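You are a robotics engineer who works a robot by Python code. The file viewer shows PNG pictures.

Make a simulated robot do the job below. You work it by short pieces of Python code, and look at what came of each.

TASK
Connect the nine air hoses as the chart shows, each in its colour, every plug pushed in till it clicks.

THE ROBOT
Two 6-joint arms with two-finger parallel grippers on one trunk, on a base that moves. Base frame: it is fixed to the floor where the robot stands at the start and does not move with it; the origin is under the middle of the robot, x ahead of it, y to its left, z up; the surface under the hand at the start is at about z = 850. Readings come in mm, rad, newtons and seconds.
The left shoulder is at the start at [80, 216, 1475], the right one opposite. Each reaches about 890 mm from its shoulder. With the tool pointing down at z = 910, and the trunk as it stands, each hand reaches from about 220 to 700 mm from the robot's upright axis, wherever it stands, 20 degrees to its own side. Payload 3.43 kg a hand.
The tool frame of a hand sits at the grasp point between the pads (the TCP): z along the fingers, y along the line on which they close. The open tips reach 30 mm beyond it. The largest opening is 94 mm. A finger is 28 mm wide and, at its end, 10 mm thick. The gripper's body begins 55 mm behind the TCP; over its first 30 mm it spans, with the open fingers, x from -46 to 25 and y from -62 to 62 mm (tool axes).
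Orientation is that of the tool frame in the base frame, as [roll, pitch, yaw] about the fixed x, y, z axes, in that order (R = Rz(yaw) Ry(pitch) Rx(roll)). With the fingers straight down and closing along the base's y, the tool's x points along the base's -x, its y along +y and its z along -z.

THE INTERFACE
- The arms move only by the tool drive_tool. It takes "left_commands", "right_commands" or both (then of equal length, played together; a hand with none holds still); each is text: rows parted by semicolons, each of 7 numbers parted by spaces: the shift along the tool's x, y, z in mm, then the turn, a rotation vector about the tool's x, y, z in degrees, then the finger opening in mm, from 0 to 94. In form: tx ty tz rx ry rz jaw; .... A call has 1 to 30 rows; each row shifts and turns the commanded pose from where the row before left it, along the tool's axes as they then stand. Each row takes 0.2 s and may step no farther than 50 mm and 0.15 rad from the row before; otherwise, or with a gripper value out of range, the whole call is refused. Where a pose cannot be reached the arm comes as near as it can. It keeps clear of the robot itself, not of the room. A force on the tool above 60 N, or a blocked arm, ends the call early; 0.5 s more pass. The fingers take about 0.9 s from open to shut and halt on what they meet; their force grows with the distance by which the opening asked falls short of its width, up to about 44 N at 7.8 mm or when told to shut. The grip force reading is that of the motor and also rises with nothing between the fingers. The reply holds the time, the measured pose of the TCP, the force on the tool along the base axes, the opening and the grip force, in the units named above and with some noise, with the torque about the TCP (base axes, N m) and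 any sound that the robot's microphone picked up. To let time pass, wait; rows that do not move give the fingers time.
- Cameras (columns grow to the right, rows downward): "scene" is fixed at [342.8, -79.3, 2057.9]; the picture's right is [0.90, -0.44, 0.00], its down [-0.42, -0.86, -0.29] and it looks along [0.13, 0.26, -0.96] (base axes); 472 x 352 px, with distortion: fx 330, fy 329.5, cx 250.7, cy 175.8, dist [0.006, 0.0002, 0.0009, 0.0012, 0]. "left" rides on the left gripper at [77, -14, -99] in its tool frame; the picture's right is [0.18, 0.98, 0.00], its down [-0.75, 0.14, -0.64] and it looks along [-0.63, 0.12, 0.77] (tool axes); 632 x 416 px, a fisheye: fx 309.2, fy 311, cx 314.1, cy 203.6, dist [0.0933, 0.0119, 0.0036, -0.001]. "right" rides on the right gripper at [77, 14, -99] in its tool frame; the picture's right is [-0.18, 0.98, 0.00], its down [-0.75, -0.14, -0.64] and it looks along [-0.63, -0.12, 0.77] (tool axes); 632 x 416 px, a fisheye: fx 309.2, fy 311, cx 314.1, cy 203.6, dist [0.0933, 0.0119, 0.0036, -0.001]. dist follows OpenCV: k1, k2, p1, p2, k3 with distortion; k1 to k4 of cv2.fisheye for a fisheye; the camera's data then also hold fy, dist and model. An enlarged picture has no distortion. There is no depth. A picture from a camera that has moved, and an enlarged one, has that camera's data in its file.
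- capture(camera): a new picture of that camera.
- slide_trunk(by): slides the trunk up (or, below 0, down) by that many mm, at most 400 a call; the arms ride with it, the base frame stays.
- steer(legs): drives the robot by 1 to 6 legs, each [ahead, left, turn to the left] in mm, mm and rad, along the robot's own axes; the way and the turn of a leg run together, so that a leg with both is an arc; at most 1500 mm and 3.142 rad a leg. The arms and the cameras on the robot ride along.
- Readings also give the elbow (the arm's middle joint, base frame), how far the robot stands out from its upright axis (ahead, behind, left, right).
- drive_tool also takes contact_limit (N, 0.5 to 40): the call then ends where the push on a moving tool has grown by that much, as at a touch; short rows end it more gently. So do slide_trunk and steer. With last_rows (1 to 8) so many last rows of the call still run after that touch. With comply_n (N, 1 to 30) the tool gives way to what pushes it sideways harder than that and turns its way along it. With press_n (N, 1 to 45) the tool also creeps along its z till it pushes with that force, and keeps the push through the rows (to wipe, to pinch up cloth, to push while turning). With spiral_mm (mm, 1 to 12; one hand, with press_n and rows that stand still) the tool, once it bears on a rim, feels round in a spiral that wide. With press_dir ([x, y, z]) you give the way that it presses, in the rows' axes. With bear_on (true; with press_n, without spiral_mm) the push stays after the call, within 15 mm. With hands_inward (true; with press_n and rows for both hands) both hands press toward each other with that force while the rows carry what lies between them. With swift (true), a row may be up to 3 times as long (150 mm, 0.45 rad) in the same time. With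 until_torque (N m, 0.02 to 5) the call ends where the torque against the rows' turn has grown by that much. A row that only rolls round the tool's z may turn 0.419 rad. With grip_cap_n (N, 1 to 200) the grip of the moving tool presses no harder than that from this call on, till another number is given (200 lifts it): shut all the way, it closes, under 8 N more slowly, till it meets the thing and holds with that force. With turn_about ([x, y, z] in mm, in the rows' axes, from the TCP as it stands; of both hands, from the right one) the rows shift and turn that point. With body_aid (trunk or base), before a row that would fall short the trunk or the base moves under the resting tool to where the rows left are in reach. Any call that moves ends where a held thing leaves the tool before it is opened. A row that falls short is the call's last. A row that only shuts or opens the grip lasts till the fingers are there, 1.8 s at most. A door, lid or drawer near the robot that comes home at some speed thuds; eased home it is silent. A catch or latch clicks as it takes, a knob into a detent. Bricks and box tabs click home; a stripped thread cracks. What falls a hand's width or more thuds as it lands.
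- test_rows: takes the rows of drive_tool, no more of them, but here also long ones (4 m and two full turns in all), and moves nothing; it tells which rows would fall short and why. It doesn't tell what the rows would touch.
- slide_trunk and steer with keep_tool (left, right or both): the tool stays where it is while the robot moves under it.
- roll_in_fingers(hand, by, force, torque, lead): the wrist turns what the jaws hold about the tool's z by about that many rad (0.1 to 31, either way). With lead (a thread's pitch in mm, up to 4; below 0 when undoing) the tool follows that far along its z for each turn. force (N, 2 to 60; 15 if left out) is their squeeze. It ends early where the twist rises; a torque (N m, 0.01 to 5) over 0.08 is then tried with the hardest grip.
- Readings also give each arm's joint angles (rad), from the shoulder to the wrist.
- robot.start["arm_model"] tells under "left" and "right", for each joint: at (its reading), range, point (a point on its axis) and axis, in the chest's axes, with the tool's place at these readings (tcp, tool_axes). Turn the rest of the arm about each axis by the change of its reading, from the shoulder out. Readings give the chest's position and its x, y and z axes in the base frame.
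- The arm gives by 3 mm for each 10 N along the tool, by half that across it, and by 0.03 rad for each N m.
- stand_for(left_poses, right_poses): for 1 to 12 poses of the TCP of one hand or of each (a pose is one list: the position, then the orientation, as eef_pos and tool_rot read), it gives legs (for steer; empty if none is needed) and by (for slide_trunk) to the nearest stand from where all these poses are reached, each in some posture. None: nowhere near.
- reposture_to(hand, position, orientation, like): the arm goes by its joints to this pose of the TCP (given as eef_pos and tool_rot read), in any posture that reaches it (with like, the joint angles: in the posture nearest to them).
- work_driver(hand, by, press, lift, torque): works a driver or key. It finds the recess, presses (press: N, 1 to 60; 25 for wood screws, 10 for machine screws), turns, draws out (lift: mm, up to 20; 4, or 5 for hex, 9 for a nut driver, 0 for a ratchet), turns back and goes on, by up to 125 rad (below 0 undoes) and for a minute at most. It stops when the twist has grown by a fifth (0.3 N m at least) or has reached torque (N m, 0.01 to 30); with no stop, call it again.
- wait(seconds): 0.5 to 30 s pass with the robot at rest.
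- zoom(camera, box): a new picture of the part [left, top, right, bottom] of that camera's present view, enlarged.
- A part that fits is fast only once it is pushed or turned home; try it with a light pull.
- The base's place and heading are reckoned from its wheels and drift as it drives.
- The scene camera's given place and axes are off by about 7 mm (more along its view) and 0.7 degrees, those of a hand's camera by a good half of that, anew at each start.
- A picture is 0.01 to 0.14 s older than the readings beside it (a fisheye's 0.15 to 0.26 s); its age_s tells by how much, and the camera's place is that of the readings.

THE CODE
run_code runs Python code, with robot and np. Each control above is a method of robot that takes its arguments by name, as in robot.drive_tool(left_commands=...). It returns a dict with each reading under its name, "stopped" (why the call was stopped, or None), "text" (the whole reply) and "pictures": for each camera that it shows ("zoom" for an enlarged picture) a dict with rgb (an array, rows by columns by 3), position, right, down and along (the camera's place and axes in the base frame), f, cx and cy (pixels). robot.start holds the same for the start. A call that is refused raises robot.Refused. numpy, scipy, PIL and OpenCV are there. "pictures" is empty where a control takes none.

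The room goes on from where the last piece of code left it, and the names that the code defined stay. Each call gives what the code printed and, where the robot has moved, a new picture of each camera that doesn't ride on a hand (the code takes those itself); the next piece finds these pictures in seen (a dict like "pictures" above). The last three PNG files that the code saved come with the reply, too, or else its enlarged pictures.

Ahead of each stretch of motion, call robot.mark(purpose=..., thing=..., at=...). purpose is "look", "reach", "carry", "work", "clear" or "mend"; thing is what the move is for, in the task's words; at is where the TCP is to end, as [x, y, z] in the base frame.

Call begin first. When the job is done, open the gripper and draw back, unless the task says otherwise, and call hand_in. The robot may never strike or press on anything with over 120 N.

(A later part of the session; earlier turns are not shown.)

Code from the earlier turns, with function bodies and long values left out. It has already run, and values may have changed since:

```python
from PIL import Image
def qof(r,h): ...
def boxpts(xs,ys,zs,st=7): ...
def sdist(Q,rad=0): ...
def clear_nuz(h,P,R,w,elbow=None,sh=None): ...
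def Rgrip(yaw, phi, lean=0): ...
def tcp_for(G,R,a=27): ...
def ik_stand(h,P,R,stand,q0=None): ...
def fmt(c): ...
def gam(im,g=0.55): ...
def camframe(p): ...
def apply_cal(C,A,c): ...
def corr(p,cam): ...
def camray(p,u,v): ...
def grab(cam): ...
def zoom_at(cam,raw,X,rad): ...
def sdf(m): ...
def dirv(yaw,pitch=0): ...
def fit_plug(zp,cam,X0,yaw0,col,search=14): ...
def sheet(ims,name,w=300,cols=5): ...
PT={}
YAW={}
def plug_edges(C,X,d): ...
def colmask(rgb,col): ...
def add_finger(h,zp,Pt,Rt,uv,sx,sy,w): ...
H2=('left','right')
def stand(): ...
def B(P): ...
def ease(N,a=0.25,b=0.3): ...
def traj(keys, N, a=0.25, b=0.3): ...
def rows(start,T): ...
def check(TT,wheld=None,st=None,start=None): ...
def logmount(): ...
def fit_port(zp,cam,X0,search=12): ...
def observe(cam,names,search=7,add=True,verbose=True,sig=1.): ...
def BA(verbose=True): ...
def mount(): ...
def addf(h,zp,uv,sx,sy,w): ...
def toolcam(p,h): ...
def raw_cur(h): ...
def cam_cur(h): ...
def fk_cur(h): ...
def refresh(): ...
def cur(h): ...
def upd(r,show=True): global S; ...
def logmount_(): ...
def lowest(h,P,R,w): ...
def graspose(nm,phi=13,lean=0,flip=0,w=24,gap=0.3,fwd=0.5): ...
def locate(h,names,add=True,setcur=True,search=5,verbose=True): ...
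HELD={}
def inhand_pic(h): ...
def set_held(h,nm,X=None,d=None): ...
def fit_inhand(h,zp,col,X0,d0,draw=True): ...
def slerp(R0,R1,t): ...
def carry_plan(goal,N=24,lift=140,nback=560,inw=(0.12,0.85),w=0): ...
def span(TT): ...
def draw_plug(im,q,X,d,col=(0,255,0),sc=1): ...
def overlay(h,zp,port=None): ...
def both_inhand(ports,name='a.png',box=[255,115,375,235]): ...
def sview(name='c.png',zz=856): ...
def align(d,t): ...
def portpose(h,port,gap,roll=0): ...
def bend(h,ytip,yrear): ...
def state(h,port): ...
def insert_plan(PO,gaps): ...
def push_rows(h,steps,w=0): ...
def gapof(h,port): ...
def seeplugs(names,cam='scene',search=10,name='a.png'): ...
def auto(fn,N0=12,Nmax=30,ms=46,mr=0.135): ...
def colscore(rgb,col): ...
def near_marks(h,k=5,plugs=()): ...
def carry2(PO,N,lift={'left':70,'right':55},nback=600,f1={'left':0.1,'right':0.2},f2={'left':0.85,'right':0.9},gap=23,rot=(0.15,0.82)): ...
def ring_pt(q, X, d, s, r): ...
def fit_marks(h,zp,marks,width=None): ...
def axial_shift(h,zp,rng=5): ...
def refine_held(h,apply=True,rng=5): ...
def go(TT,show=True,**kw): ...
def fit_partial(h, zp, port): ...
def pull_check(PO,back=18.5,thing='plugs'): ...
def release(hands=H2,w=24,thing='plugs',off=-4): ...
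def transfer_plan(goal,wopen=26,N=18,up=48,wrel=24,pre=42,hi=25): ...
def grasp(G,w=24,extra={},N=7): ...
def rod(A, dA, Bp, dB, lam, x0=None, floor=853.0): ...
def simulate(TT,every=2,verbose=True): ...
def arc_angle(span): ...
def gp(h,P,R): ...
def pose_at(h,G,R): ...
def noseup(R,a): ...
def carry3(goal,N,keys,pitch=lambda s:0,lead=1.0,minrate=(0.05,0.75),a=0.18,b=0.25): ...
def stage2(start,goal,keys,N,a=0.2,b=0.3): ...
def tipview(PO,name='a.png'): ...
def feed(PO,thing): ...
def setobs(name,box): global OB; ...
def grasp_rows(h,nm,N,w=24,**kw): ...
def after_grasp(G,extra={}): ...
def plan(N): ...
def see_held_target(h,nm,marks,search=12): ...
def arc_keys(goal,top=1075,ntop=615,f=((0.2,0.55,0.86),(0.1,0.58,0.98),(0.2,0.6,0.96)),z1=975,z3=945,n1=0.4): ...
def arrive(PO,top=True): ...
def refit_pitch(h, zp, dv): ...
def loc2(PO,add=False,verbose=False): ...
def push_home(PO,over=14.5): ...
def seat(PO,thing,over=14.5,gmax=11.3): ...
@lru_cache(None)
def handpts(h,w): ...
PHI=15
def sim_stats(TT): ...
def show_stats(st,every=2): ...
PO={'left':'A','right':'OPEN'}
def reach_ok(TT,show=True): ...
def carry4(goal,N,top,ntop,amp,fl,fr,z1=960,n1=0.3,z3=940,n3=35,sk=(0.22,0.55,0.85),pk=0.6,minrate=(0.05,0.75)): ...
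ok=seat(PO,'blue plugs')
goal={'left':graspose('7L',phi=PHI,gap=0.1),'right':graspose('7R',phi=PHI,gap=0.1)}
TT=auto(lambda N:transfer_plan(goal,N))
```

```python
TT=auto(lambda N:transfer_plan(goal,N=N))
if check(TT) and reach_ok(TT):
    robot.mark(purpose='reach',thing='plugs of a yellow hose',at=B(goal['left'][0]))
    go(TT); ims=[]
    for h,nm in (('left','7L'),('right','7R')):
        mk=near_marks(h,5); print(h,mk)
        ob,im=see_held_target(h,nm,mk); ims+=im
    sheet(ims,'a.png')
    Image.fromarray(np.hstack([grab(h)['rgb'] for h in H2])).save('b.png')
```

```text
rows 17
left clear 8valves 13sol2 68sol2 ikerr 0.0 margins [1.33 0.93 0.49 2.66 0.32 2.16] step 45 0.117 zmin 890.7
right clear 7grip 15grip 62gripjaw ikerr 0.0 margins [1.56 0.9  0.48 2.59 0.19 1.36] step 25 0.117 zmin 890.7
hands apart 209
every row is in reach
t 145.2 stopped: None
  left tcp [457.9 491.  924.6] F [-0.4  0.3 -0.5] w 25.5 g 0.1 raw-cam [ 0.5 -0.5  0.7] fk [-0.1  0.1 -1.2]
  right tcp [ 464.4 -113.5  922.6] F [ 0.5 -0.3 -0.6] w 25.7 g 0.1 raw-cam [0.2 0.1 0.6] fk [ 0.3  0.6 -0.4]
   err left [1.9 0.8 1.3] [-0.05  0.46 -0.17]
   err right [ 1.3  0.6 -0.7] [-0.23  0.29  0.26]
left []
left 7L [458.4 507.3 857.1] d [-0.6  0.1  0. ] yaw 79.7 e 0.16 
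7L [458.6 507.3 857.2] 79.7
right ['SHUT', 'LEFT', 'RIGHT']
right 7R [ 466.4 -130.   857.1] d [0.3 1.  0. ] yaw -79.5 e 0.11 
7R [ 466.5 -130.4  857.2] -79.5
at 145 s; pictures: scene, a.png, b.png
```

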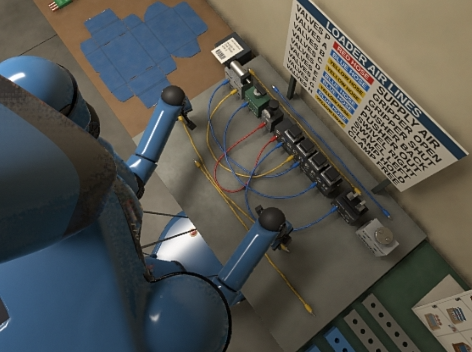

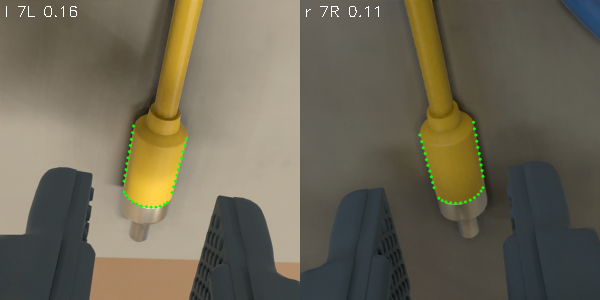

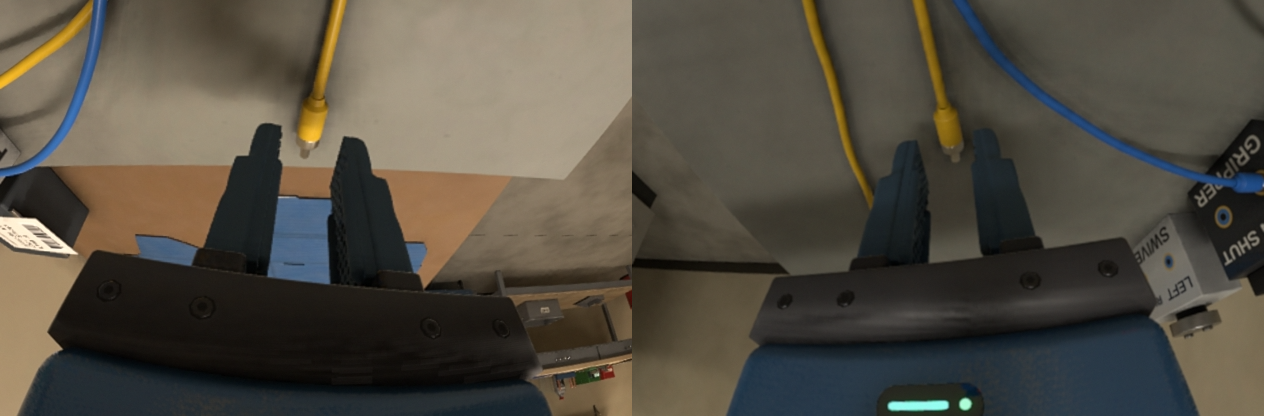

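```python
grasp({'left':('7L',{'phi':PHI,'gap':0.1}),'right':('7R',{'phi':PHI,'gap':0.1})},extra={'right':['9R']},N=6)
for h in H2: print(h,HELD[h]['X'].round(1),np.degrees(np.arctan2(HELD[h]['d'][2],-HELD[h]['d'][0])).round(1))
sview()
```

```text
left clear 222pusher 200pusher 228pusher ikerr 0.0 margins [1.3  0.96 0.67 2.66 0.48 2.16] step 9 0.003 zmin 850.1
right clear 214grip 193grip 221valves ikerr 0.0 margins [1.58 0.89 0.63 2.6  0.3  1.37] step 9 0.002 zmin 850.1
hands apart 320
t 147.4 stopped: None
  left tcp [457.2 500.3 883. ] F [0.2 0.2 0.1] w 12.9 g 43.5 raw-cam [-0.5  0.   1.3] fk [-0.1  1.  -1.1]
  right tcp [ 465.5 -124.   882.7] F [-0.7  0.1  0.8] w 12.8 g 43.5 raw-cam [ 0.3  0.6 -0.2] fk [ 1.2  0.3 -0.6]
  > left_mean force: [0.21, 0.4, 0.43]
  > right_mean force: [-0.14, 0.19, 0.71]
   err left [-0.3 -0.7  0.3] [-0.14  0.08 -0.2 ]
   err right [ 0.1  0.1 -0. ] [0.23 0.03 0.13]
left [] [457.2 500.3 883. ] low 850.4
left holds 7L [-0.27  0.   26.82] phi 14.9
left axial shift -0.60 (contrast 0.84)
right ['LEFT', 'RIGHT'] [ 465.2 -124.5  882.6] low 850.1
right holds 7R [ 0.62  0.   26.2 ] phi 14.8
right axial shift 0.10 (contrast 0.67)
left [ 0.3  0.  26.7] 14.9
right [ 0.5  0.  26.2] 14.8
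at 147 s; pictures: scene, a.png, c.png
```

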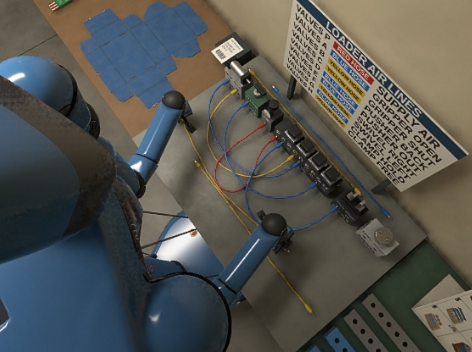

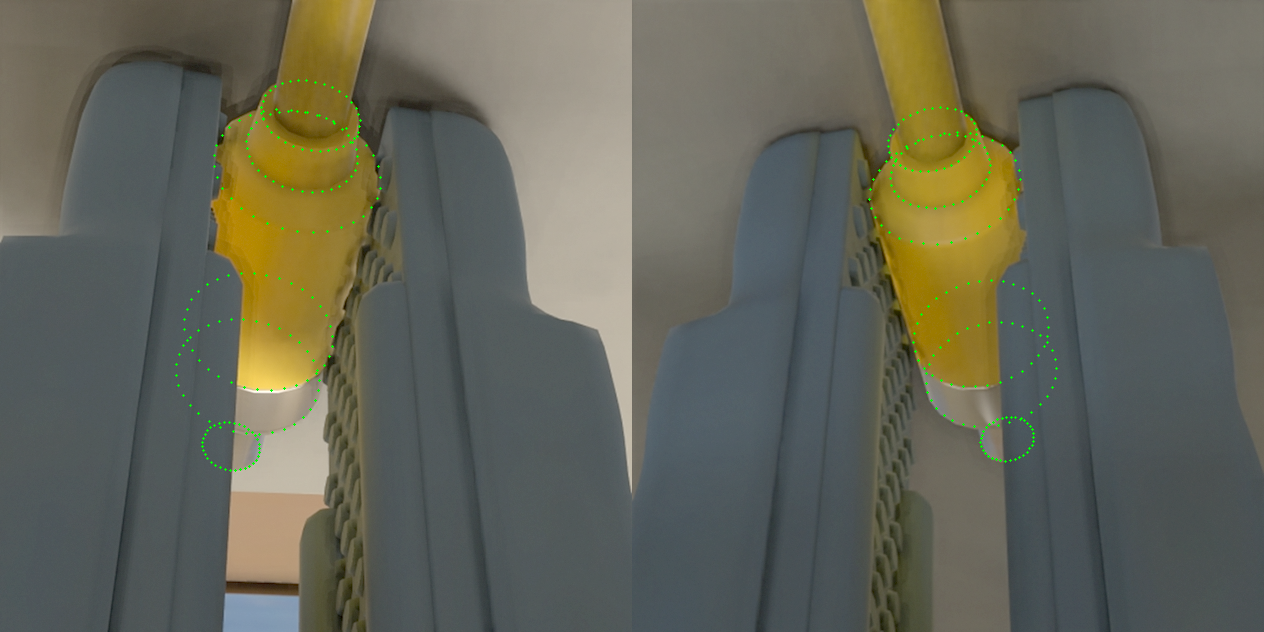

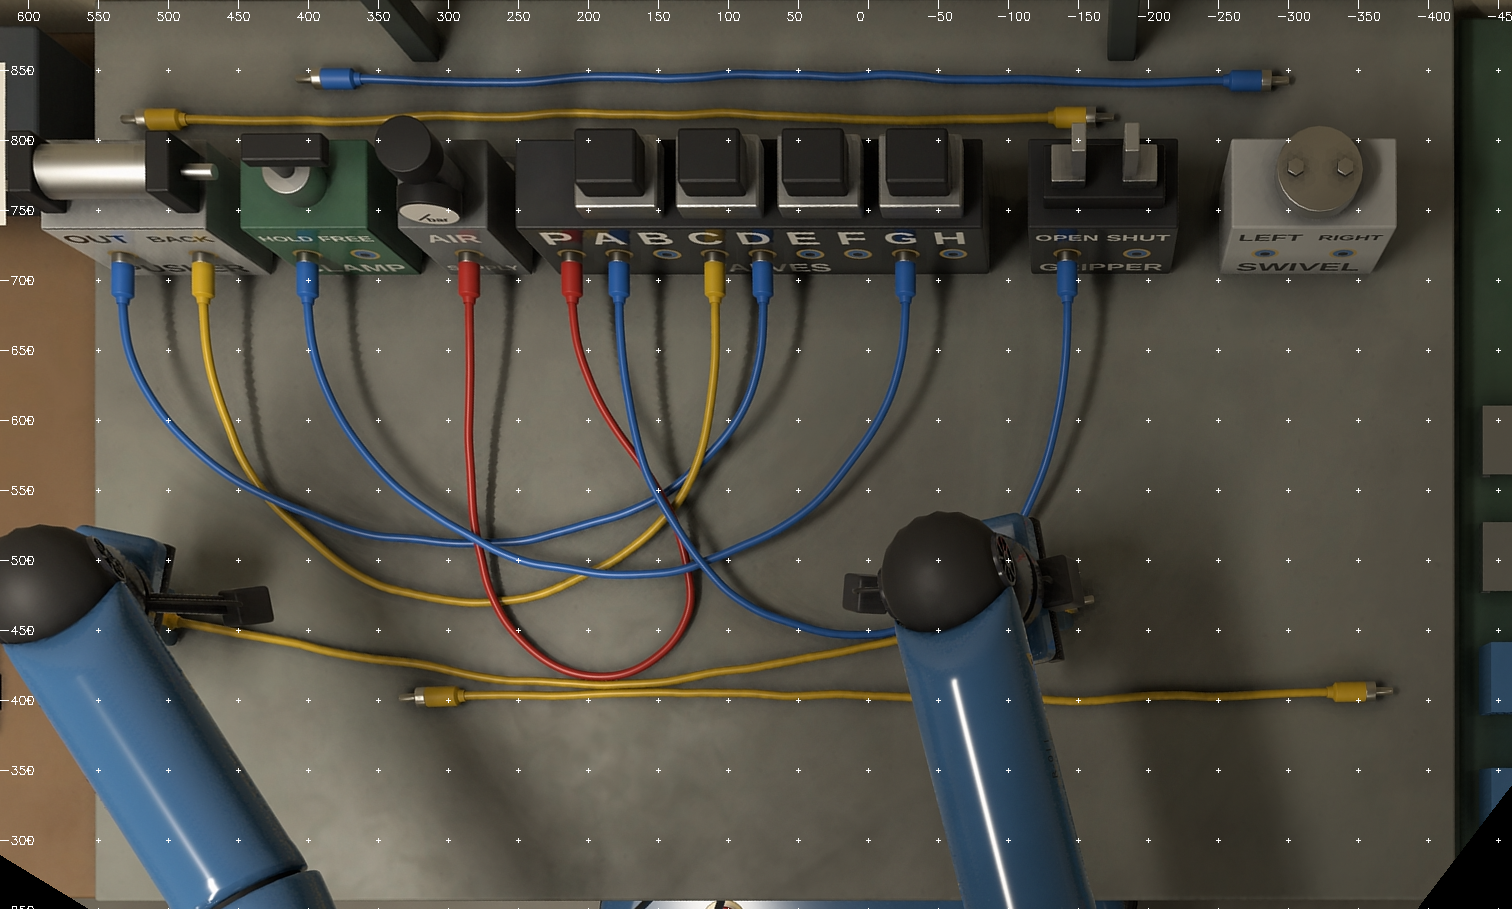

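```python
PO={'left':'FREE','right':'H'}
goal={h:portpose(h,PO[h],23) for h in H2}
for n1 in (0.0,-0.15):
  for fl in ((0.25,0.8,1.0),(0.12,0.7,1.0)):
    TT=auto(lambda N:carry4(goal,N,1010,548,22,fl,fl,z1=960,n1=n1,z3=935,n3=42),16)
    print(n1,fl); st=sim_stats(TT); show_stats(st,1 if n1==0 and fl[0]==0.25 else 2)
```

```text
rows 18
0.0 (0.25, 0.8, 1.0)
max pitch 10.8
0 pitch 4.4 yaw 0.6 mid 407 187 853 low 853 span 603
1 pitch 7.4 yaw 2.0 mid 404 184 853 low 853 span 592
2 pitch 9.5 yaw 4.3 mid 407 181 852 low 852 span 578
3 pitch 10.5 yaw 6.6 mid 408 177 853 low 853 span 561
4 pitch 10.5 yaw 7.1 mid 402 173 853 low 853 span 543
5 pitch 10.6 yaw 6.7 mid 402 167 853 low 853 span 519
6 pitch 10.8 yaw 6.1 mid 409 161 853 low 853 span 494
7 pitch 10.8 yaw 5.7 mid 421 156 852 low 852 span 469
8 pitch 10.7 yaw 5.6 mid 434 151 852 low 852 span 450
9 pitch 10.5 yaw 5.8 mid 444 148 852 low 852 span 438
10 pitch 9.8 yaw 5.6 mid 443 145 852 low 852 span 427
11 pitch 9.1 yaw 5.5 mid 437 142 852 low 852 span 417
12 pitch 8.7 yaw 5.7 mid 436 140 852 low 852 span 410
13 pitch 8.2 yaw 5.6 mid 438 139 852 low 852 span 406
14 pitch 8.2 yaw 5.6 mid 447 139 853 low 853 span 406
15 pitch 8.3 yaw 5.6 mid 457 139 853 low 853 span 406
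16 pitch 7.7 yaw 5.6 mid 464 139 853 low 853 span 406
17 pitch 7.4 yaw 5.6 mid 467 139 853 low 853 span 406
rows 17
0.0 (0.12, 0.7, 1.0)
max pitch 10.9
0 pitch 4.6 yaw 1.5 mid 418 188 853 low 853 span 606
2 pitch 8.4 yaw 8.7 mid 428 185 870 low 870 span 596
4 pitch 8.1 yaw 9.8 mid 415 179 882 low 882 span 570
6 pitch 10.0 yaw 8.3 mid 430 166 866 low 866 span 515
8 pitch 10.9 yaw 7.4 mid 456 154 853 low 853 span 464
10 pitch 9.3 yaw 5.2 mid 442 146 852 low 852 span 429
12 pitch 8.3 yaw 5.5 mid 437 140 852 low 852 span 407
14 pitch 8.3 yaw 5.6 mid 456 139 853 low 853 span 406
16 pitch 7.4 yaw 5.6 mid 467 139 853 low 853 span 406
rows 18
-0.15 (0.25, 0.8, 1.0)
max pitch 10.8
0 pitch 4.4 yaw 0.6 mid 404 187 853 low 853 span 603
2 pitch 9.5 yaw 4.3 mid 396 181 852 low 852 span 578
4 pitch 10.6 yaw 7.1 mid 390 173 853 low 853 span 543
6 pitch 10.8 yaw 6.1 mid 402 161 853 low 853 span 494
8 pitch 10.7 yaw 5.6 mid 433 151 852 low 852 span 450
10 pitch 9.8 yaw 5.6 mid 444 145 852 low 852 span 427
12 pitch 8.7 yaw 5.7 mid 436 140 852 low 852 span 410
14 pitch 8.2 yaw 5.6 mid 447 139 853 low 853 span 406
16 pitch 7.7 yaw 5.6 mid 464 139 853 low 853 span 406
17 pitch 7.4 yaw 5.6 mid 467 139 853 low 853 span 406
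rows 17
-0.15 (0.12, 0.7, 1.0)
max pitch 10.9
0 pitch 4.6 yaw 1.5 mid 415 188 853 low 853 span 606
2 pitch 8.4 yaw 8.8 mid 416 185 870 low 870 span 596
4 pitch 8.1 yaw 9.9 mid 403 179 882 low 882 span 570
6 pitch 10.0 yaw 8.3 mid 424 166 866 low 866 span 515
8 pitch 10.9 yaw 7.4 mid 456 154 853 low 853 span 464
10 pitch 9.3 yaw 5.2 mid 443 146 852 low 852 span 429
12 pitch 8.3 yaw 5.5 mid 437 140 852 low 852 span 407
14 pitch 8.3 yaw 5.6 mid 456 139 853 low 853 span 406
16 pitch 7.4 yaw 5.6 mid 467 139 853 low 853 span 406
at 147 s; pictures: none, as the robot has not moved
```

```python
for top,ntop,amp,fl,z1,n1 in ((1030,560,22,(0.1,0.55,1.0),965,-0.1),(1040,575,24,(0.1,0.6,1.0),965,-0.1),(1030,575,22,(0.08,0.5,0.95),960,-0.1),(1045,560,26,(0.1,0.65,1.0),970,-0.1)):
    TT=auto(lambda N:carry4(goal,N,top,ntop,amp,fl,fl,z1=z1,n1=n1,z3=938,n3=36),16)
    print(top,ntop,amp,fl,check(TT)); st=sim_stats(TT); show_stats(st,1)
```

```text
rows 16
left clear 27clamp 30clamptop 68clamptop ikerr 0.0 margins [1.26 0.79 0.25 2.7  0.45 2.3 ] step 38 0.135 zmin 864.7
right clear 26valves 28sol 76sol2 ikerr 0.0 margins [1.4  0.8  0.28 2.36 0.23 1.49] step 36 0.135 zmin 864.3
hands apart 291
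1030 560 22 (0.1, 0.55, 1.0) True
max pitch 11.4
0 pitch 4.8 yaw 1.6 mid 416 188 853 low 853 span 606
1 pitch 8.2 yaw 7.3 mid 428 187 853 low 853 span 603
2 pitch 8.2 yaw 8.7 mid 419 185 878 low 878 span 596
3 pitch 7.6 yaw 9.6 mid 411 183 893 low 893 span 587
4 pitch 7.5 yaw 10.1 mid 414 179 899 low 899 span 573
5 pitch 8.1 yaw 9.8 mid 430 175 900 low 900 span 554
6 pitch 8.9 yaw 9.5 mid 451 169 898 low 898 span 530
7 pitch 9.5 yaw 9.2 mid 472 164 892 low 892 span 507
8 pitch 10.3 yaw 9.0 mid 485 159 879 low 879 span 485
9 pitch 11.4 yaw 7.9 mid 490 152 853 low 853 span 455
10 pitch 9.5 yaw 4.8 mid 458 145 852 low 852 span 427
11 pitch 8.6 yaw 4.6 mid 444 140 852 low 852 span 408
12 pitch 8.3 yaw 5.4 mid 449 139 852 low 852 span 406
13 pitch 8.4 yaw 5.6 mid 458 139 853 low 853 span 406
14 pitch 7.8 yaw 5.6 mid 464 139 853 low 853 span 406
15 pitch 7.4 yaw 5.6 mid 467 139 853 low 853 span 406
rows 18
left clear 27clamp 30clamptop 68clamptop ikerr 0.0 margins [1.26 0.78 0.25 2.69 0.46 2.3 ] step 39 0.13 zmin 861.6
right clear 26valves 28sol 76sol2 ikerr 0.0 margins [1.39 0.79 0.28 2.35 0.24 1.48] step 33 0.13 zmin 861.3
hands apart 289
1040 575 24 (0.1, 0.6, 1.0) True
max pitch 11.3
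0 pitch 4.4 yaw 1.4 mid 416 188 853 low 853 span 606
1 pitch 7.4 yaw 5.9 mid 426 187 853 low 853 span 604
2 pitch 8.2 yaw 8.4 mid 421 186 870 low 870 span 599
3 pitch 7.7 yaw 9.3 mid 413 184 887 low 887 span 591
4 pitch 7.2 yaw 10.0 mid 410 181 897 low 897 span 582
5 pitch 7.5 yaw 10.1 mid 420 177 901 low 901 span 565
6 pitch 8.3 yaw 9.7 mid 440 172 901 low 901 span 543
7 pitch 9.0 yaw 9.4 mid 464 167 900 low 900 span 520
8 pitch 9.6 yaw 9.2 mid 485 162 896 low 896 span 497
9 pitch 10.2 yaw 9.2 mid 497 157 887 low 887 span 478
10 pitch 11.3 yaw 9.0 mid 502 152 864 low 864 span 456
11 pitch 10.5 yaw 6.8 mid 482 146 852 low 852 span 433
12 pitch 9.1 yaw 5.8 mid 457 142 852 low 852 span 416
13 pitch 8.3 yaw 5.5 mid 447 140 852 low 852 span 406
14 pitch 8.2 yaw 5.6 mid 451 139 853 low 853 span 406
15 pitch 8.3 yaw 5.6 mid 459 139 853 low 853 span 406
16 pitch 7.7 yaw 5.6 mid 464 139 853 low 853 span 406
17 pitch 7.4 yaw 5.6 mid 467 139 853 low 853 span 406
rows 17
left clear 27clamp 30clamptop 68clamptop ikerr 0.0 margins [1.26 0.8  0.29 2.68 0.46 2.3 ] step 40 0.131 zmin 862.3
right clear 26valves 28sol 76sol2 ikerr 0.0 margins [1.41 0.8  0.31 2.36 0.23 1.48] step 35 0.131 zmin 862.0
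hands apart 298
1030 575 22 (0.08, 0.5, 0.95) True
max pitch 11.1
0 pitch 4.5 yaw 1.5 mid 416 188 853 low 853 span 606
1 pitch 7.5 yaw 6.2 mid 428 187 853 low 853 span 605
2 pitch 8.0 yaw 8.3 mid 422 186 872 low 872 span 600
3 pitch 7.3 yaw 9.2 mid 415 184 889 low 889 span 593
4 pitch 6.8 yaw 10.0 mid 416 182 898 low 898 span 584
5 pitch 7.2 yaw 10.1 mid 432 178 903 low 903 span 568
6 pitch 8.0 yaw 10.0 mid 456 173 904 low 904 span 549
7 pitch 8.6 yaw 9.8 mid 481 169 901 low 901 span 528
8 pitch 9.3 yaw 9.8 mid 498 164 894 low 894 span 508
9 pitch 10.3 yaw 9.6 mid 504 159 876 low 876 span 486
10 pitch 11.1 yaw 8.2 mid 499 153 853 low 853 span 461
11 pitch 9.5 yaw 5.9 mid 468 147 852 low 852 span 437
12 pitch 8.7 yaw 5.8 mid 454 143 852 low 852 span 421
13 pitch 8.4 yaw 5.9 mid 454 141 852 low 852 span 413
14 pitch 8.4 yaw 5.8 mid 459 140 853 low 853 span 408
15 pitch 7.8 yaw 5.6 mid 464 139 853 low 853 span 406
16 pitch 7.4 yaw 5.6 mid 467 139 853 low 853 span 406
rows 18
left clear 27clamp 30clamptop 68clamptop ikerr 0.0 margins [1.26 0.76 0.2  2.68 0.45 2.3 ] step 36 0.134 zmin 862.2
right clear 26valves 28sol 76sol2 ikerr 0.0 margins [1.36 0.79 0.26 2.31 0.23 1.48] step 34 0.134 zmin 861.8
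hands apart 276
1045 560 26 (0.1, 0.65, 1.0) True
max pitch 11.1
0 pitch 4.5 yaw 1.5 mid 417 188 853 low 853 span 606
1 pitch 7.6 yaw 6.3 mid 429 187 853 low 853 span 605
2 pitch 8.1 yaw 8.4 mid 423 186 873 low 873 span 599
3 pitch 7.5 yaw 9.3 mid 415 184 892 low 892 span 591
4 pitch 6.9 yaw 10.0 mid 411 181 901 low 901 span 581
5 pitch 7.4 yaw 9.9 mid 417 177 902 low 902 span 562
6 pitch 8.3 yaw 9.3 mid 431 171 901 low 901 span 537
7 pitch 9.1 yaw 8.7 mid 451 165 897 low 897 span 510
8 pitch 9.6 yaw 8.5 mid 470 159 892 low 892 span 486
9 pitch 10.2 yaw 8.5 mid 483 155 884 low 884 span 467
10 pitch 11.1 yaw 8.5 mid 492 150 862 low 862 span 447
11 pitch 10.1 yaw 6.4 mid 474 145 852 low 852 span 428
12 pitch 8.8 yaw 5.7 mid 454 141 852 low 852 span 414
13 pitch 8.1 yaw 5.5 mid 447 140 852 low 852 span 406
14 pitch 8.1 yaw 5.6 mid 452 139 853 low 853 span 406
15 pitch 8.3 yaw 5.6 mid 459 139 853 low 853 span 406
16 pitch 7.7 yaw 5.6 mid 465 139 853 low 853 span 406
17 pitch 7.4 yaw 5.6 mid 467 139 853 low 853 span 406
at 147 s; pictures: none, as the robot has not moved
```

```python
fl=(0.15,0.6,1.0)
TT=auto(lambda N:carry4(goal,N,1040,572,24,fl,fl,z1=965,n1=-0.24,z3=938,n3=36),16)
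st=sim_stats(TT); show_stats(st,1)
ok=check(TT) and reach_ok(TT) and st[:,0].max()<11.6 and st[:4,2].max()<420
print(ok)
if ok:
    robot.mark(purpose='carry',thing='yellow hose to CLAMP FREE and VALVES H',at=B(goal['left'][0]))
    go(TT); arrive(PO)
```

```text
rows 19
max pitch 11.8
0 pitch 4.2 yaw 1.1 mid 408 187 853 low 853 span 605
1 pitch 7.1 yaw 4.3 mid 407 186 853 low 853 span 601
2 pitch 9.0 yaw 8.5 mid 404 184 858 low 858 span 594
3 pitch 8.7 yaw 9.4 mid 392 182 876 low 876 span 585
4 pitch 8.3 yaw 10.0 mid 386 179 885 low 885 span 574
5 pitch 8.2 yaw 10.3 mid 395 176 892 low 892 span 560
6 pitch 8.6 yaw 10.2 mid 416 172 897 low 897 span 544
7 pitch 9.0 yaw 10.1 mid 443 168 900 low 900 span 525
8 pitch 9.4 yaw 9.8 mid 469 163 899 low 899 span 507
9 pitch 9.9 yaw 9.7 mid 488 159 894 low 894 span 489
10 pitch 10.6 yaw 9.6 mid 497 155 880 low 880 span 470
11 pitch 11.8 yaw 9.3 mid 501 150 855 low 855 span 449
12 pitch 10.1 yaw 6.9 mid 474 145 852 low 852 span 428
13 pitch 8.9 yaw 6.0 mid 454 141 852 low 852 span 413
14 pitch 8.2 yaw 5.6 mid 448 139 852 low 852 span 406
15 pitch 8.3 yaw 5.6 mid 453 139 853 low 853 span 406
16 pitch 8.3 yaw 5.6 mid 460 139 853 low 853 span 406
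17 pitch 7.7 yaw 5.6 mid 465 139 853 low 853 span 406
18 pitch 7.4 yaw 5.6 mid 467 139 853 low 853 span 406
left clear 27clamp 30clamptop 68clamptop ikerr 0.0 margins [1.23 0.72 0.22 2.7  0.49 2.3 ] step 39 0.122 zmin 860.5
right clear 26valves 28sol 76sol2 ikerr 0.0 margins [1.37 0.73 0.25 2.37 0.27 1.48] step 34 0.122 zmin 860.2
hands apart 288
left hand would fall short: row 3, 4, 5 (row 3: the arm would meet the robot's body; short by 18.0 mm and 0.07 rad; another posture of the arm reaches the last pose; with body_aid the robot looks for a place from which the rows are in reach)
False
at 147 s; pictures: scene
```

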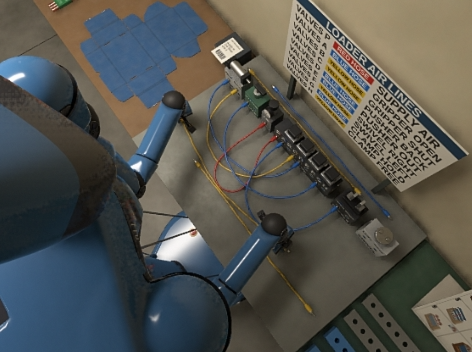

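```python
best=[]
for nl,nr,f0 in ((0.0,-0.2,0.17),(0.0,-0.25,0.2),(0.08,-0.25,0.2),(0.0,-0.1,0.2)):
    fl=(f0,0.6,1.0)
    TT=auto(lambda N:carry4(goal,N,1035,570,25,fl,fl,z1=968,n1={'left':nl,'right':nr},z3=938,n3=36),16)
    st=sim_stats(TT); ok=reach_ok(TT); print(nl,nr,f0,ok,'pitch',st[:,0].max().round(1),[(int(a),int(b)) for a,b in st[:13][:,[2,4]]]); best.append((TT,ok))
```

```text
rows 19
left hand would fall short: row 5, 6 (row 5: the arm would meet the robot's body; short by 17.0 mm and 0.105 rad; another posture of the arm reaches the last pose; with body_aid the robot looks for a place from which the rows are in reach)
0.0 -0.2 0.17 False pitch 11.4 [(409, 852), (412, 852), (416, 856), (406, 874), (399, 883), (406, 889), (423, 893), (446, 895), (470, 894), (487, 888), (496, 875), (498, 852), (470, 852)]
rows 20
left hand would fall short: row 5, 6 (row 5: the arm would meet the robot's body; short by 16.0 mm and 0.105 rad; another posture of the arm reaches the last pose; with body_aid the robot looks for a place from which the rows are in reach)
0.0 -0.25 0.2 False pitch 10.9 [(407, 852), (404, 852), (409, 852), (402, 865), (394, 876), (397, 883), (412, 889), (434, 893), (458, 894), (479, 891), (492, 884), (498, 866), (489, 852)]
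rows 20
left hand would fall short: row 6 (row 6: the arm would meet the robot's body; short by 17.0 mm and 0.105 rad; another posture of the arm reaches the last pose; with body_aid the robot looks for a place from which the rows are in reach)
0.08 -0.25 0.2 False pitch 10.9 [(407, 852), (404, 852), (411, 852), (405, 865), (399, 876), (402, 884), (417, 889), (437, 893), (460, 894), (479, 891), (491, 884), (498, 866), (489, 852)]
rows 20
left hand would fall short: row 5, 6 (row 5: the arm would meet the robot's body; short by 16.0 mm and 0.105 rad; another posture of the arm reaches the last pose; with body_aid the robot looks for a place from which the rows are in reach)
0.0 -0.1 0.2 False pitch 10.9 [(408, 852), (408, 852), (415, 852), (409, 865), (401, 876), (403, 883), (417, 889), (437, 893), (460, 894), (479, 891), (491, 884), (498, 866), (489, 852)]
at 147 s; pictures: scene
```

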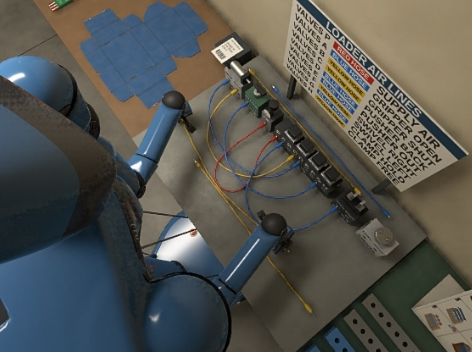

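```python
best=[]
for nl,nr,f0,nt in ((0.25,-0.3,0.22,575),(0.35,-0.35,0.24,575),(0.45,-0.35,0.26,575),(0.35,-0.35,0.24,590)):
    fl=(f0,0.62,1.0)
    TT=auto(lambda N:carry4(goal,N,1035,nt,24,fl,fl,z1=968,n1={'left':nl,'right':nr},z3=938,n3=36),16)
    st=sim_stats(TT); ok=reach_ok(TT); print(nl,nr,f0,ok,'pitch',st[:,0].max().round(1),[(int(a),int(b)) for a,b in st[:14][:,[2,4]]]); best.append((TT,ok))
```

```text
rows 19
every row is in reach
0.25 -0.3 0.22 True pitch 11.6 [(405, 852), (402, 852), (410, 852), (408, 864), (406, 874), (415, 882), (431, 888), (452, 892), (474, 891), (490, 887), (498, 873), (499, 852), (471, 852), (453, 852)]
rows 19
every row is in reach
0.35 -0.35 0.24 True pitch 11.6 [(404, 852), (399, 852), (408, 852), (410, 861), (409, 872), (417, 880), (433, 887), (453, 891), (474, 891), (490, 887), (498, 874), (499, 852), (471, 852), (453, 852)]
rows 19
every row is in reach
0.45 -0.35 0.26 True pitch 11.6 [(404, 852), (397, 852), (407, 852), (415, 858), (414, 869), (422, 877), (437, 885), (455, 890), (475, 891), (490, 887), (497, 874), (498, 852), (471, 852), (453, 852)]
rows 19
every row is in reach
0.35 -0.35 0.24 True pitch 11.6 [(404, 852), (398, 852), (408, 852), (410, 862), (410, 873), (422, 881), (442, 887), (466, 891), (489, 891), (505, 887), (510, 874), (508, 852), (477, 852), (455, 852)]
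at 147 s; pictures: scene
```

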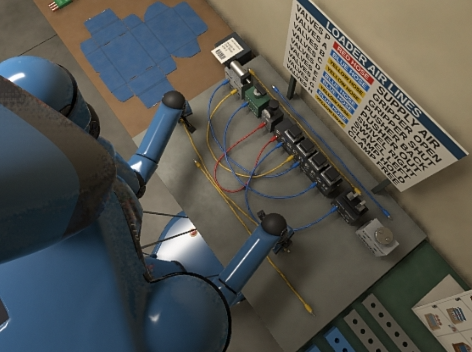

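```python
TT=best[0][0]
if check(TT):
    robot.mark(purpose='carry',thing='yellow hose to CLAMP FREE and VALVES H',at=B(goal['left'][0]))
    go(TT); arrive(PO)
```

```text
left clear 27clamp 30clamptop 68clamptop ikerr 0.0 margins [1.29 0.86 0.28 2.69 0.44 2.29] step 34 0.134 zmin 861.0
right clear 26valves 28sol 76sol2 ikerr 0.0 margins [1.34 0.71 0.24 2.38 0.27 1.48] step 36 0.134 zmin 860.7
hands apart 280
t 151.7 stopped: None
  left tcp [657.8 344.2 920. ] F [-0.3 -0.4 -0.2] w 12.9 g 44.0 raw-cam [-0.3 -0.  -0. ] fk [0.6 0.7 0.4]
  right tcp [659.2 -64.2 922.3] F [ 0.  -0.4  0.7] w 12.8 g 44.4 raw-cam [ 0.1  0.7 -0.4] fk [ 0.7  0.6 -0.8]
   err left [ 0.   1.6 -1.1] [ 0.13 -0.22  0.32]
   err right [ 0.6 -0.9  1.5] [-0.03 -0.25 -0.24]
left axial shift -0.10 (contrast 0.64)
right axial shift 0.20 (contrast 0.61)
left [] own ring (array([ 0.44, -0.97]), 29) left FREE gap 23.0 tip off u 1.4 z -0.0 ang [0.4 0.2]
right ['F', 'E', 'SHUT', 'B', 'LEFT'] own ring (array([ 0.03, -0.15]), 26) right H gap 21.8 tip off u -0.4 z 2.3 ang [-0.1  0.3]
left px per mm 14.3
right px per mm 14.3
at 152 s; pictures: scene, a.png, b.png, c.png
```

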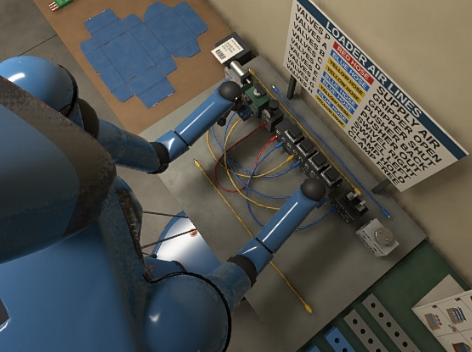

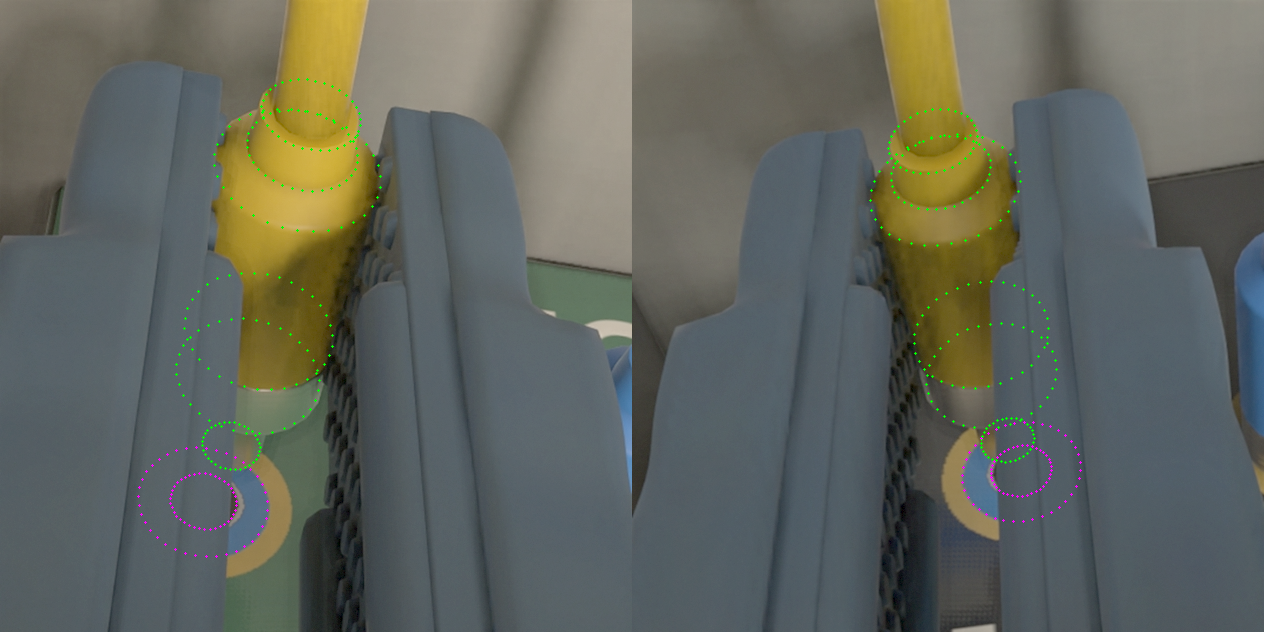

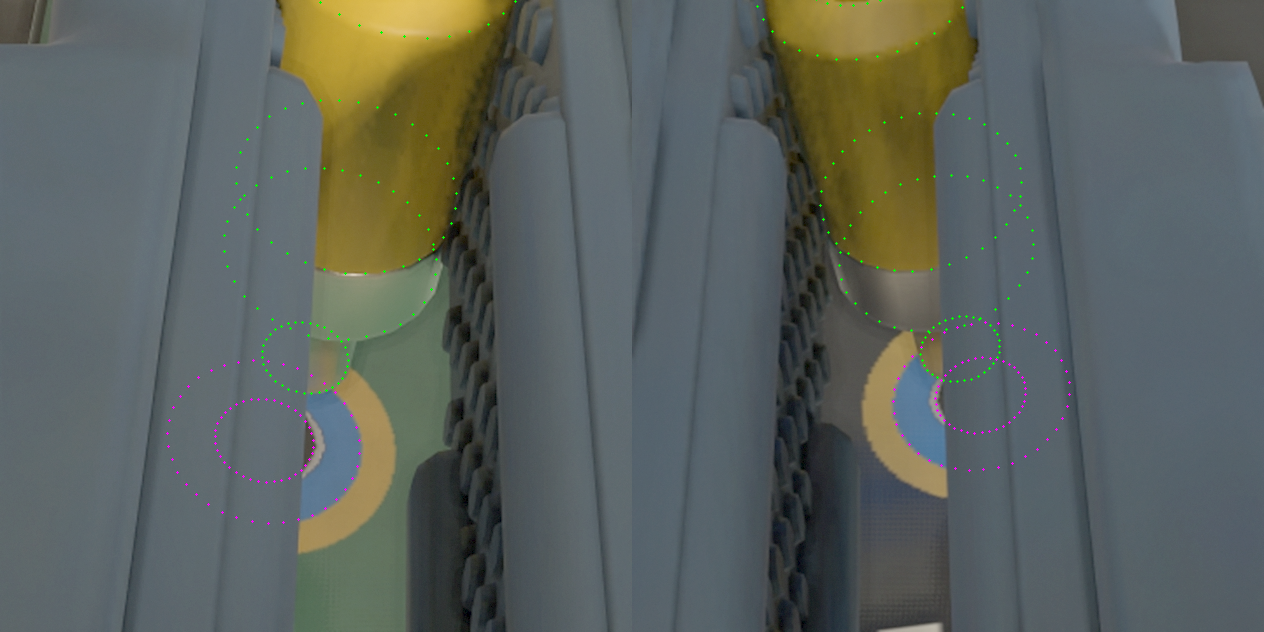

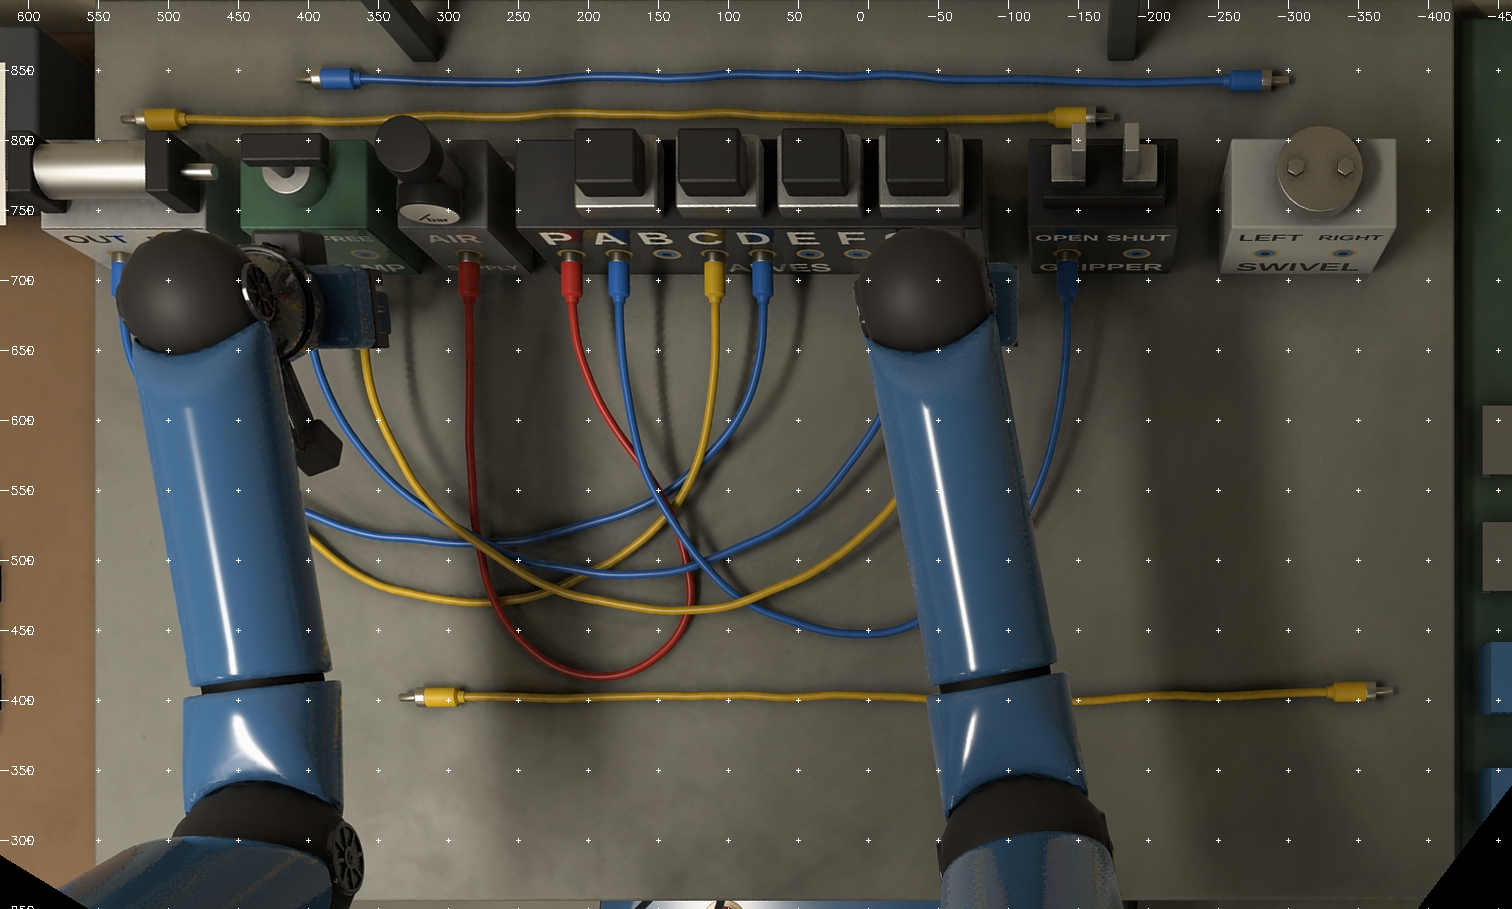

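```python
def feed(PO,thing,dz=0.5):
    robot.mark(purpose='work',thing=thing,at=B(portpose(list(PO)[0],PO[list(PO)[0]],0)[0]))
    TT=insert_plan(PO,[20,17.5,15,13,10,7,4]); TT={h:[(P+np.array([0,0,dz if isinstance(dz,float) else dz[h]]),R,w) for P,R,w in T] for h,T in TT.items()}; check(TT)
    r=go(TT,contact_limit=5); loc2(PO); both_inhand(PO,'a.png'); return r
r=feed(PO,'push the yellow plugs into CLAMP FREE and VALVES H',{'left':0.2,'right':0.7})
```

```text
left clear 8clamp 11clamptop 51clamptop ikerr 0.0 margins [1.74 1.3  1.03 2.83 0.58 2.88] step 3 0.007 zmin 888.8
right clear 7valves 12sol2 61sol2 ikerr 0.0 margins [1.68 1.31 1.05 2.82 0.58 2.82] step 3 0.006 zmin 888.9
hands apart 312
t 153.8 stopped: stopped in row 7 (left hand): the force on the tool changed by as much as was asked; the commanded pose now lies on the row's line, as far along as the tool got
  left tcp [673.3 343.1 919.8] F [-1.3 -0.   0.3] w 12.9 g 43.9 raw-cam [0.6 0.6 0.8] fk [0.4 1.2 0.3]
  right tcp [673.1 -63.1 920.7] F [-0.5  0.3 -0.2] w 12.8 g 43.6 raw-cam [ 0.1 -0.4 -0. ] fk [ 0.2  0.4 -0.5]
  > stopped in row 7 (left hand): the force on the tool changed by as much as was asked; the commanded pose now lies on the row's line, as far along as the tool got
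   err left [-3.6  0.4 -1.5] [-0.25  0.45 -0.28]
   err right [-4.4  0.2 -0.8] [ 0.03 -0.13 -0.16]
left [] own ring (array([ 0.08, -1.5 ]), 24) left FREE gap 7.8 tip off u 0.0 z -0.1 ang [-0.2 -0.4]
right ['F', 'E', 'SHUT', 'B', 'LEFT'] own ring (array([ 0.05, -0.16]), 24) right H gap 8.5 tip off u 0.3 z 0.2 ang [-0.1  0.2]
at 154 s; pictures: scene, a.png
```

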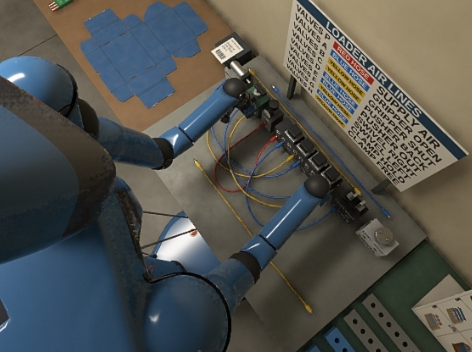

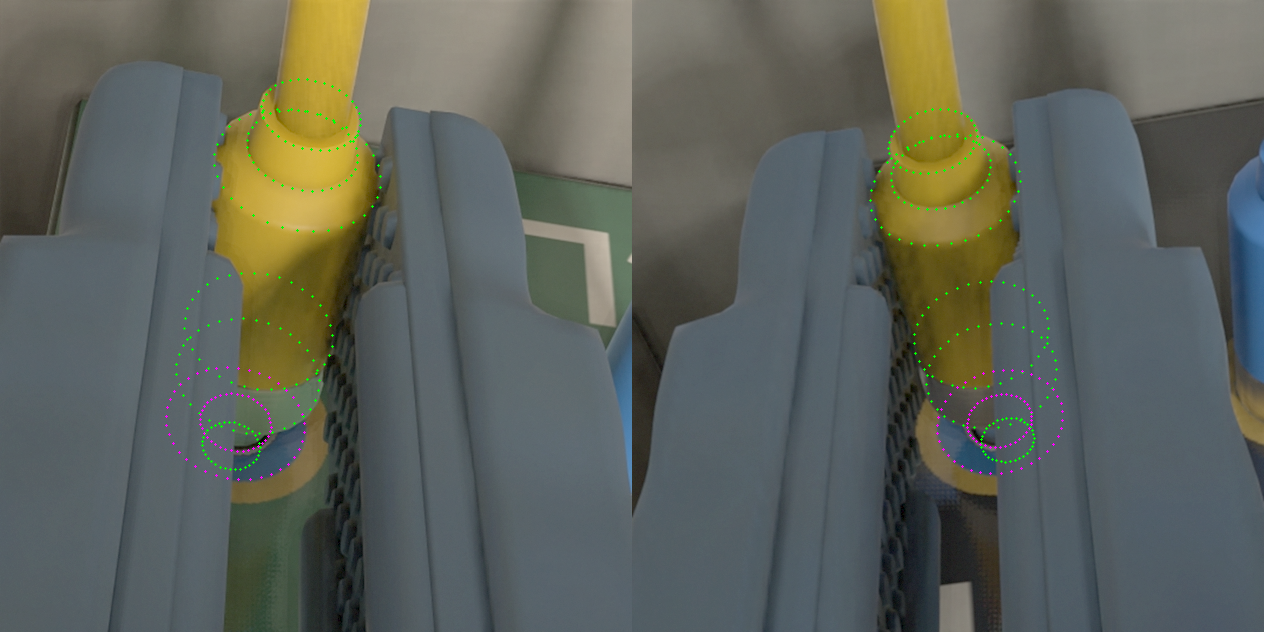

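```python
ok=seat(PO,'yellow plugs'); print(ok)
```

```text
t 155.8 stopped: None
  left tcp [681.7 342.9 921. ] F [-21.2  -1.   -2.1] w 12.9 g 44.0 raw-cam [ 0.3 -0.7 -0.1] fk [0.7 1.8 1.8]
  right tcp [681.6 -63.6 920.9] F [-24.3   0.6   1.5] w 12.8 g 44.5 raw-cam [ 1.2 -0.1  0.6] fk [0.2 1.7 0.8]
  > left_mean force: [-20.62, -4.19, -2.26]
  > right_mean force: [-22.38, -4.91, 1.47]
  > heard: snap, snap
   err left [-13.9  -0.1  -0.3] [0.24 1.1  0.12]
   err right [-14.3  -0.7   0. ] [-0.07  1.41  0.16]
left [] own ring None left FREE gap -0.1 tip off u 0.2 z -1.1 ang [-0.1 -1.6]
right ['F', 'E', 'SHUT', 'LEFT'] own ring None right H gap 0.0 tip off u 0.2 z -0.1 ang [ 0.1 -1.2]
snaps 2
t 157.0 stopped: None
  left tcp [680.9 343.5 920.2] F [ 3.8  0.1 -3.1] w 12.9 g 44.3 raw-cam [ 0.3  0.7 -0.3] fk [-0.2 -0.4  0.3]
  right tcp [680.7 -63.3 921. ] F [5.1 0.  0.7] w 12.8 g 43.8 raw-cam [0.4 0.3 0.2] fk [ 0.3 -0.2 -0.6]
  > left_mean force: [3.5, 1.33, -2.96]
  > right_mean force: [3.56, -0.51, 0.98]
   err left [17.7  0.6 -0.9] [ 0.25 -1.52  0.07]
   err right [17.2 -0.1 -0.4] [-0.   -1.61 -0.12]
left [] own ring None left FREE gap 0.0 tip off u 0.9 z -1.0 ang [-0. -0.]
right ['F', 'E', 'SHUT', 'LEFT'] own ring None right H gap 0.1 tip off u 0.2 z 0.2 ang [-0.   0.4]
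{'left': np.float64(3.6927596767556943), 'right': np.float64(3.3910556508622585)}
True
at 157 s; pictures: scene, a.png
```

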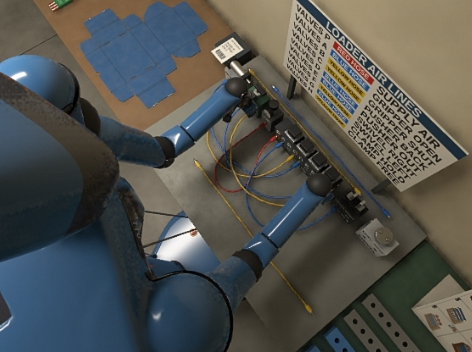

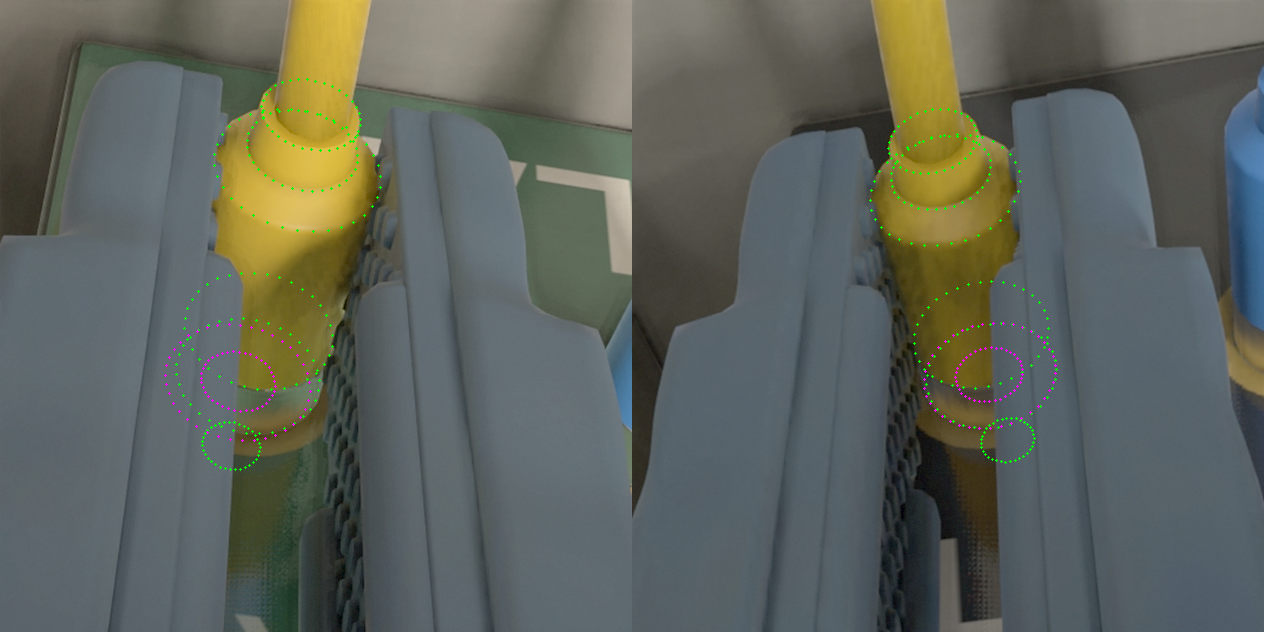

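```python
release(thing='yellow plugs')
seeplugs(['9L','9R'],name='a.png')
goal={'left':graspose('9L',phi=PHI,gap=0.1),'right':graspose('9R',phi=PHI,gap=0.1)}
TT=auto(lambda N:transfer_plan(goal,N=N)); ok=check(TT) and reach_ok(TT); print(ok)
for h in H2: print(h,np.array([t[0] for t in TT[h]]).round(0).tolist())
```

```text
t 158.5 stopped: None
  left tcp [679.4 342.9 920.7] F [ 0.3 -0.1  0. ] w 23.6 g 0.0 raw-cam [-0.   0.5 -0. ] fk [0.1 0.6 1. ]
  right tcp [680.8 -63.8 921.2] F [-0.4 -0.  -0.4] w 23.4 g 0.1 raw-cam [-0.3 -0.4 -0.5] fk [-1.2  0.7 -0. ]
  > left_mean force: [0.48, -0.09, -0.03]
  > right_mean force: [1.59, 0.06, -0.35]
scene 9L [402.5 303.6 857.2] d [-0.4  0.2  0. ] yaw 90.3 e 0.2 
scene 9R [ 405.9 -343.6  857.2] d [-0.  -0.2  0. ] yaw -89.4 e 0.14 
rows 17
left clear 8clamp 11clamptop 57clamptop ikerr 0.0 margins [1.56 0.74 0.37 2.59 0.18 1.17] step 31 0.132 zmin 890.7
right clear 6valves 12sol2 68sol2 ikerr 0.0 margins [1.29 0.83 0.42 2.64 0.32 2.03] step 42 0.131 zmin 890.7
hands apart 282
right hand would fall short: row 13, 17 (row 13: the arm would meet the robot's body; short by 3.0 mm and 0.017 rad; the last pose is in reach with the trunk moved by -50.0 mm; with body_aid the robot looks for a place from which the rows are in reach)
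False
left [[677.0, 343.0, 932.0], [669.0, 343.0, 956.0], [656.0, 343.0, 968.0], [638.0, 340.0, 971.0], [615.0, 335.0, 974.0], [588.0, 329.0, 976.0], [561.0, 322.0, 977.0], [535.0, 315.0, 977.0], [510.0, 309.0, 977.0], [481.0, 302.0, 974.0], [451.0, 295.0, 971.0], [426.0, 288.0, 966.0], [408.0, 284.0, 959.0], [403.0, 283.0, 952.0], [403.0, 284.0, 939.0], [403.0, 285.0, 928.0], [403.0, 286.0, 923.0]]
right [[678.0, -64.0, 932.0], [670.0, -64.0, 956.0], [658.0, -64.0, 968.0], [640.0, -75.0, 972.0], [616.0, -99.0, 974.0], [590.0, -130.0, 976.0], [563.0, -162.0, 977.0], [537.0, -190.0, 977.0], [512.0, -216.0, 977.0], [483.0, -244.0, 975.0], [454.0, -272.0, 971.0], [429.0, -297.0, 966.0], [411.0, -315.0, 959.0], [406.0, -323.0, 952.0], [406.0, -325.0, 939.0], [406.0, -326.0, 928.0], [406.0, -326.0, 923.0]]
at 159 s; pictures: scene, a.png
```

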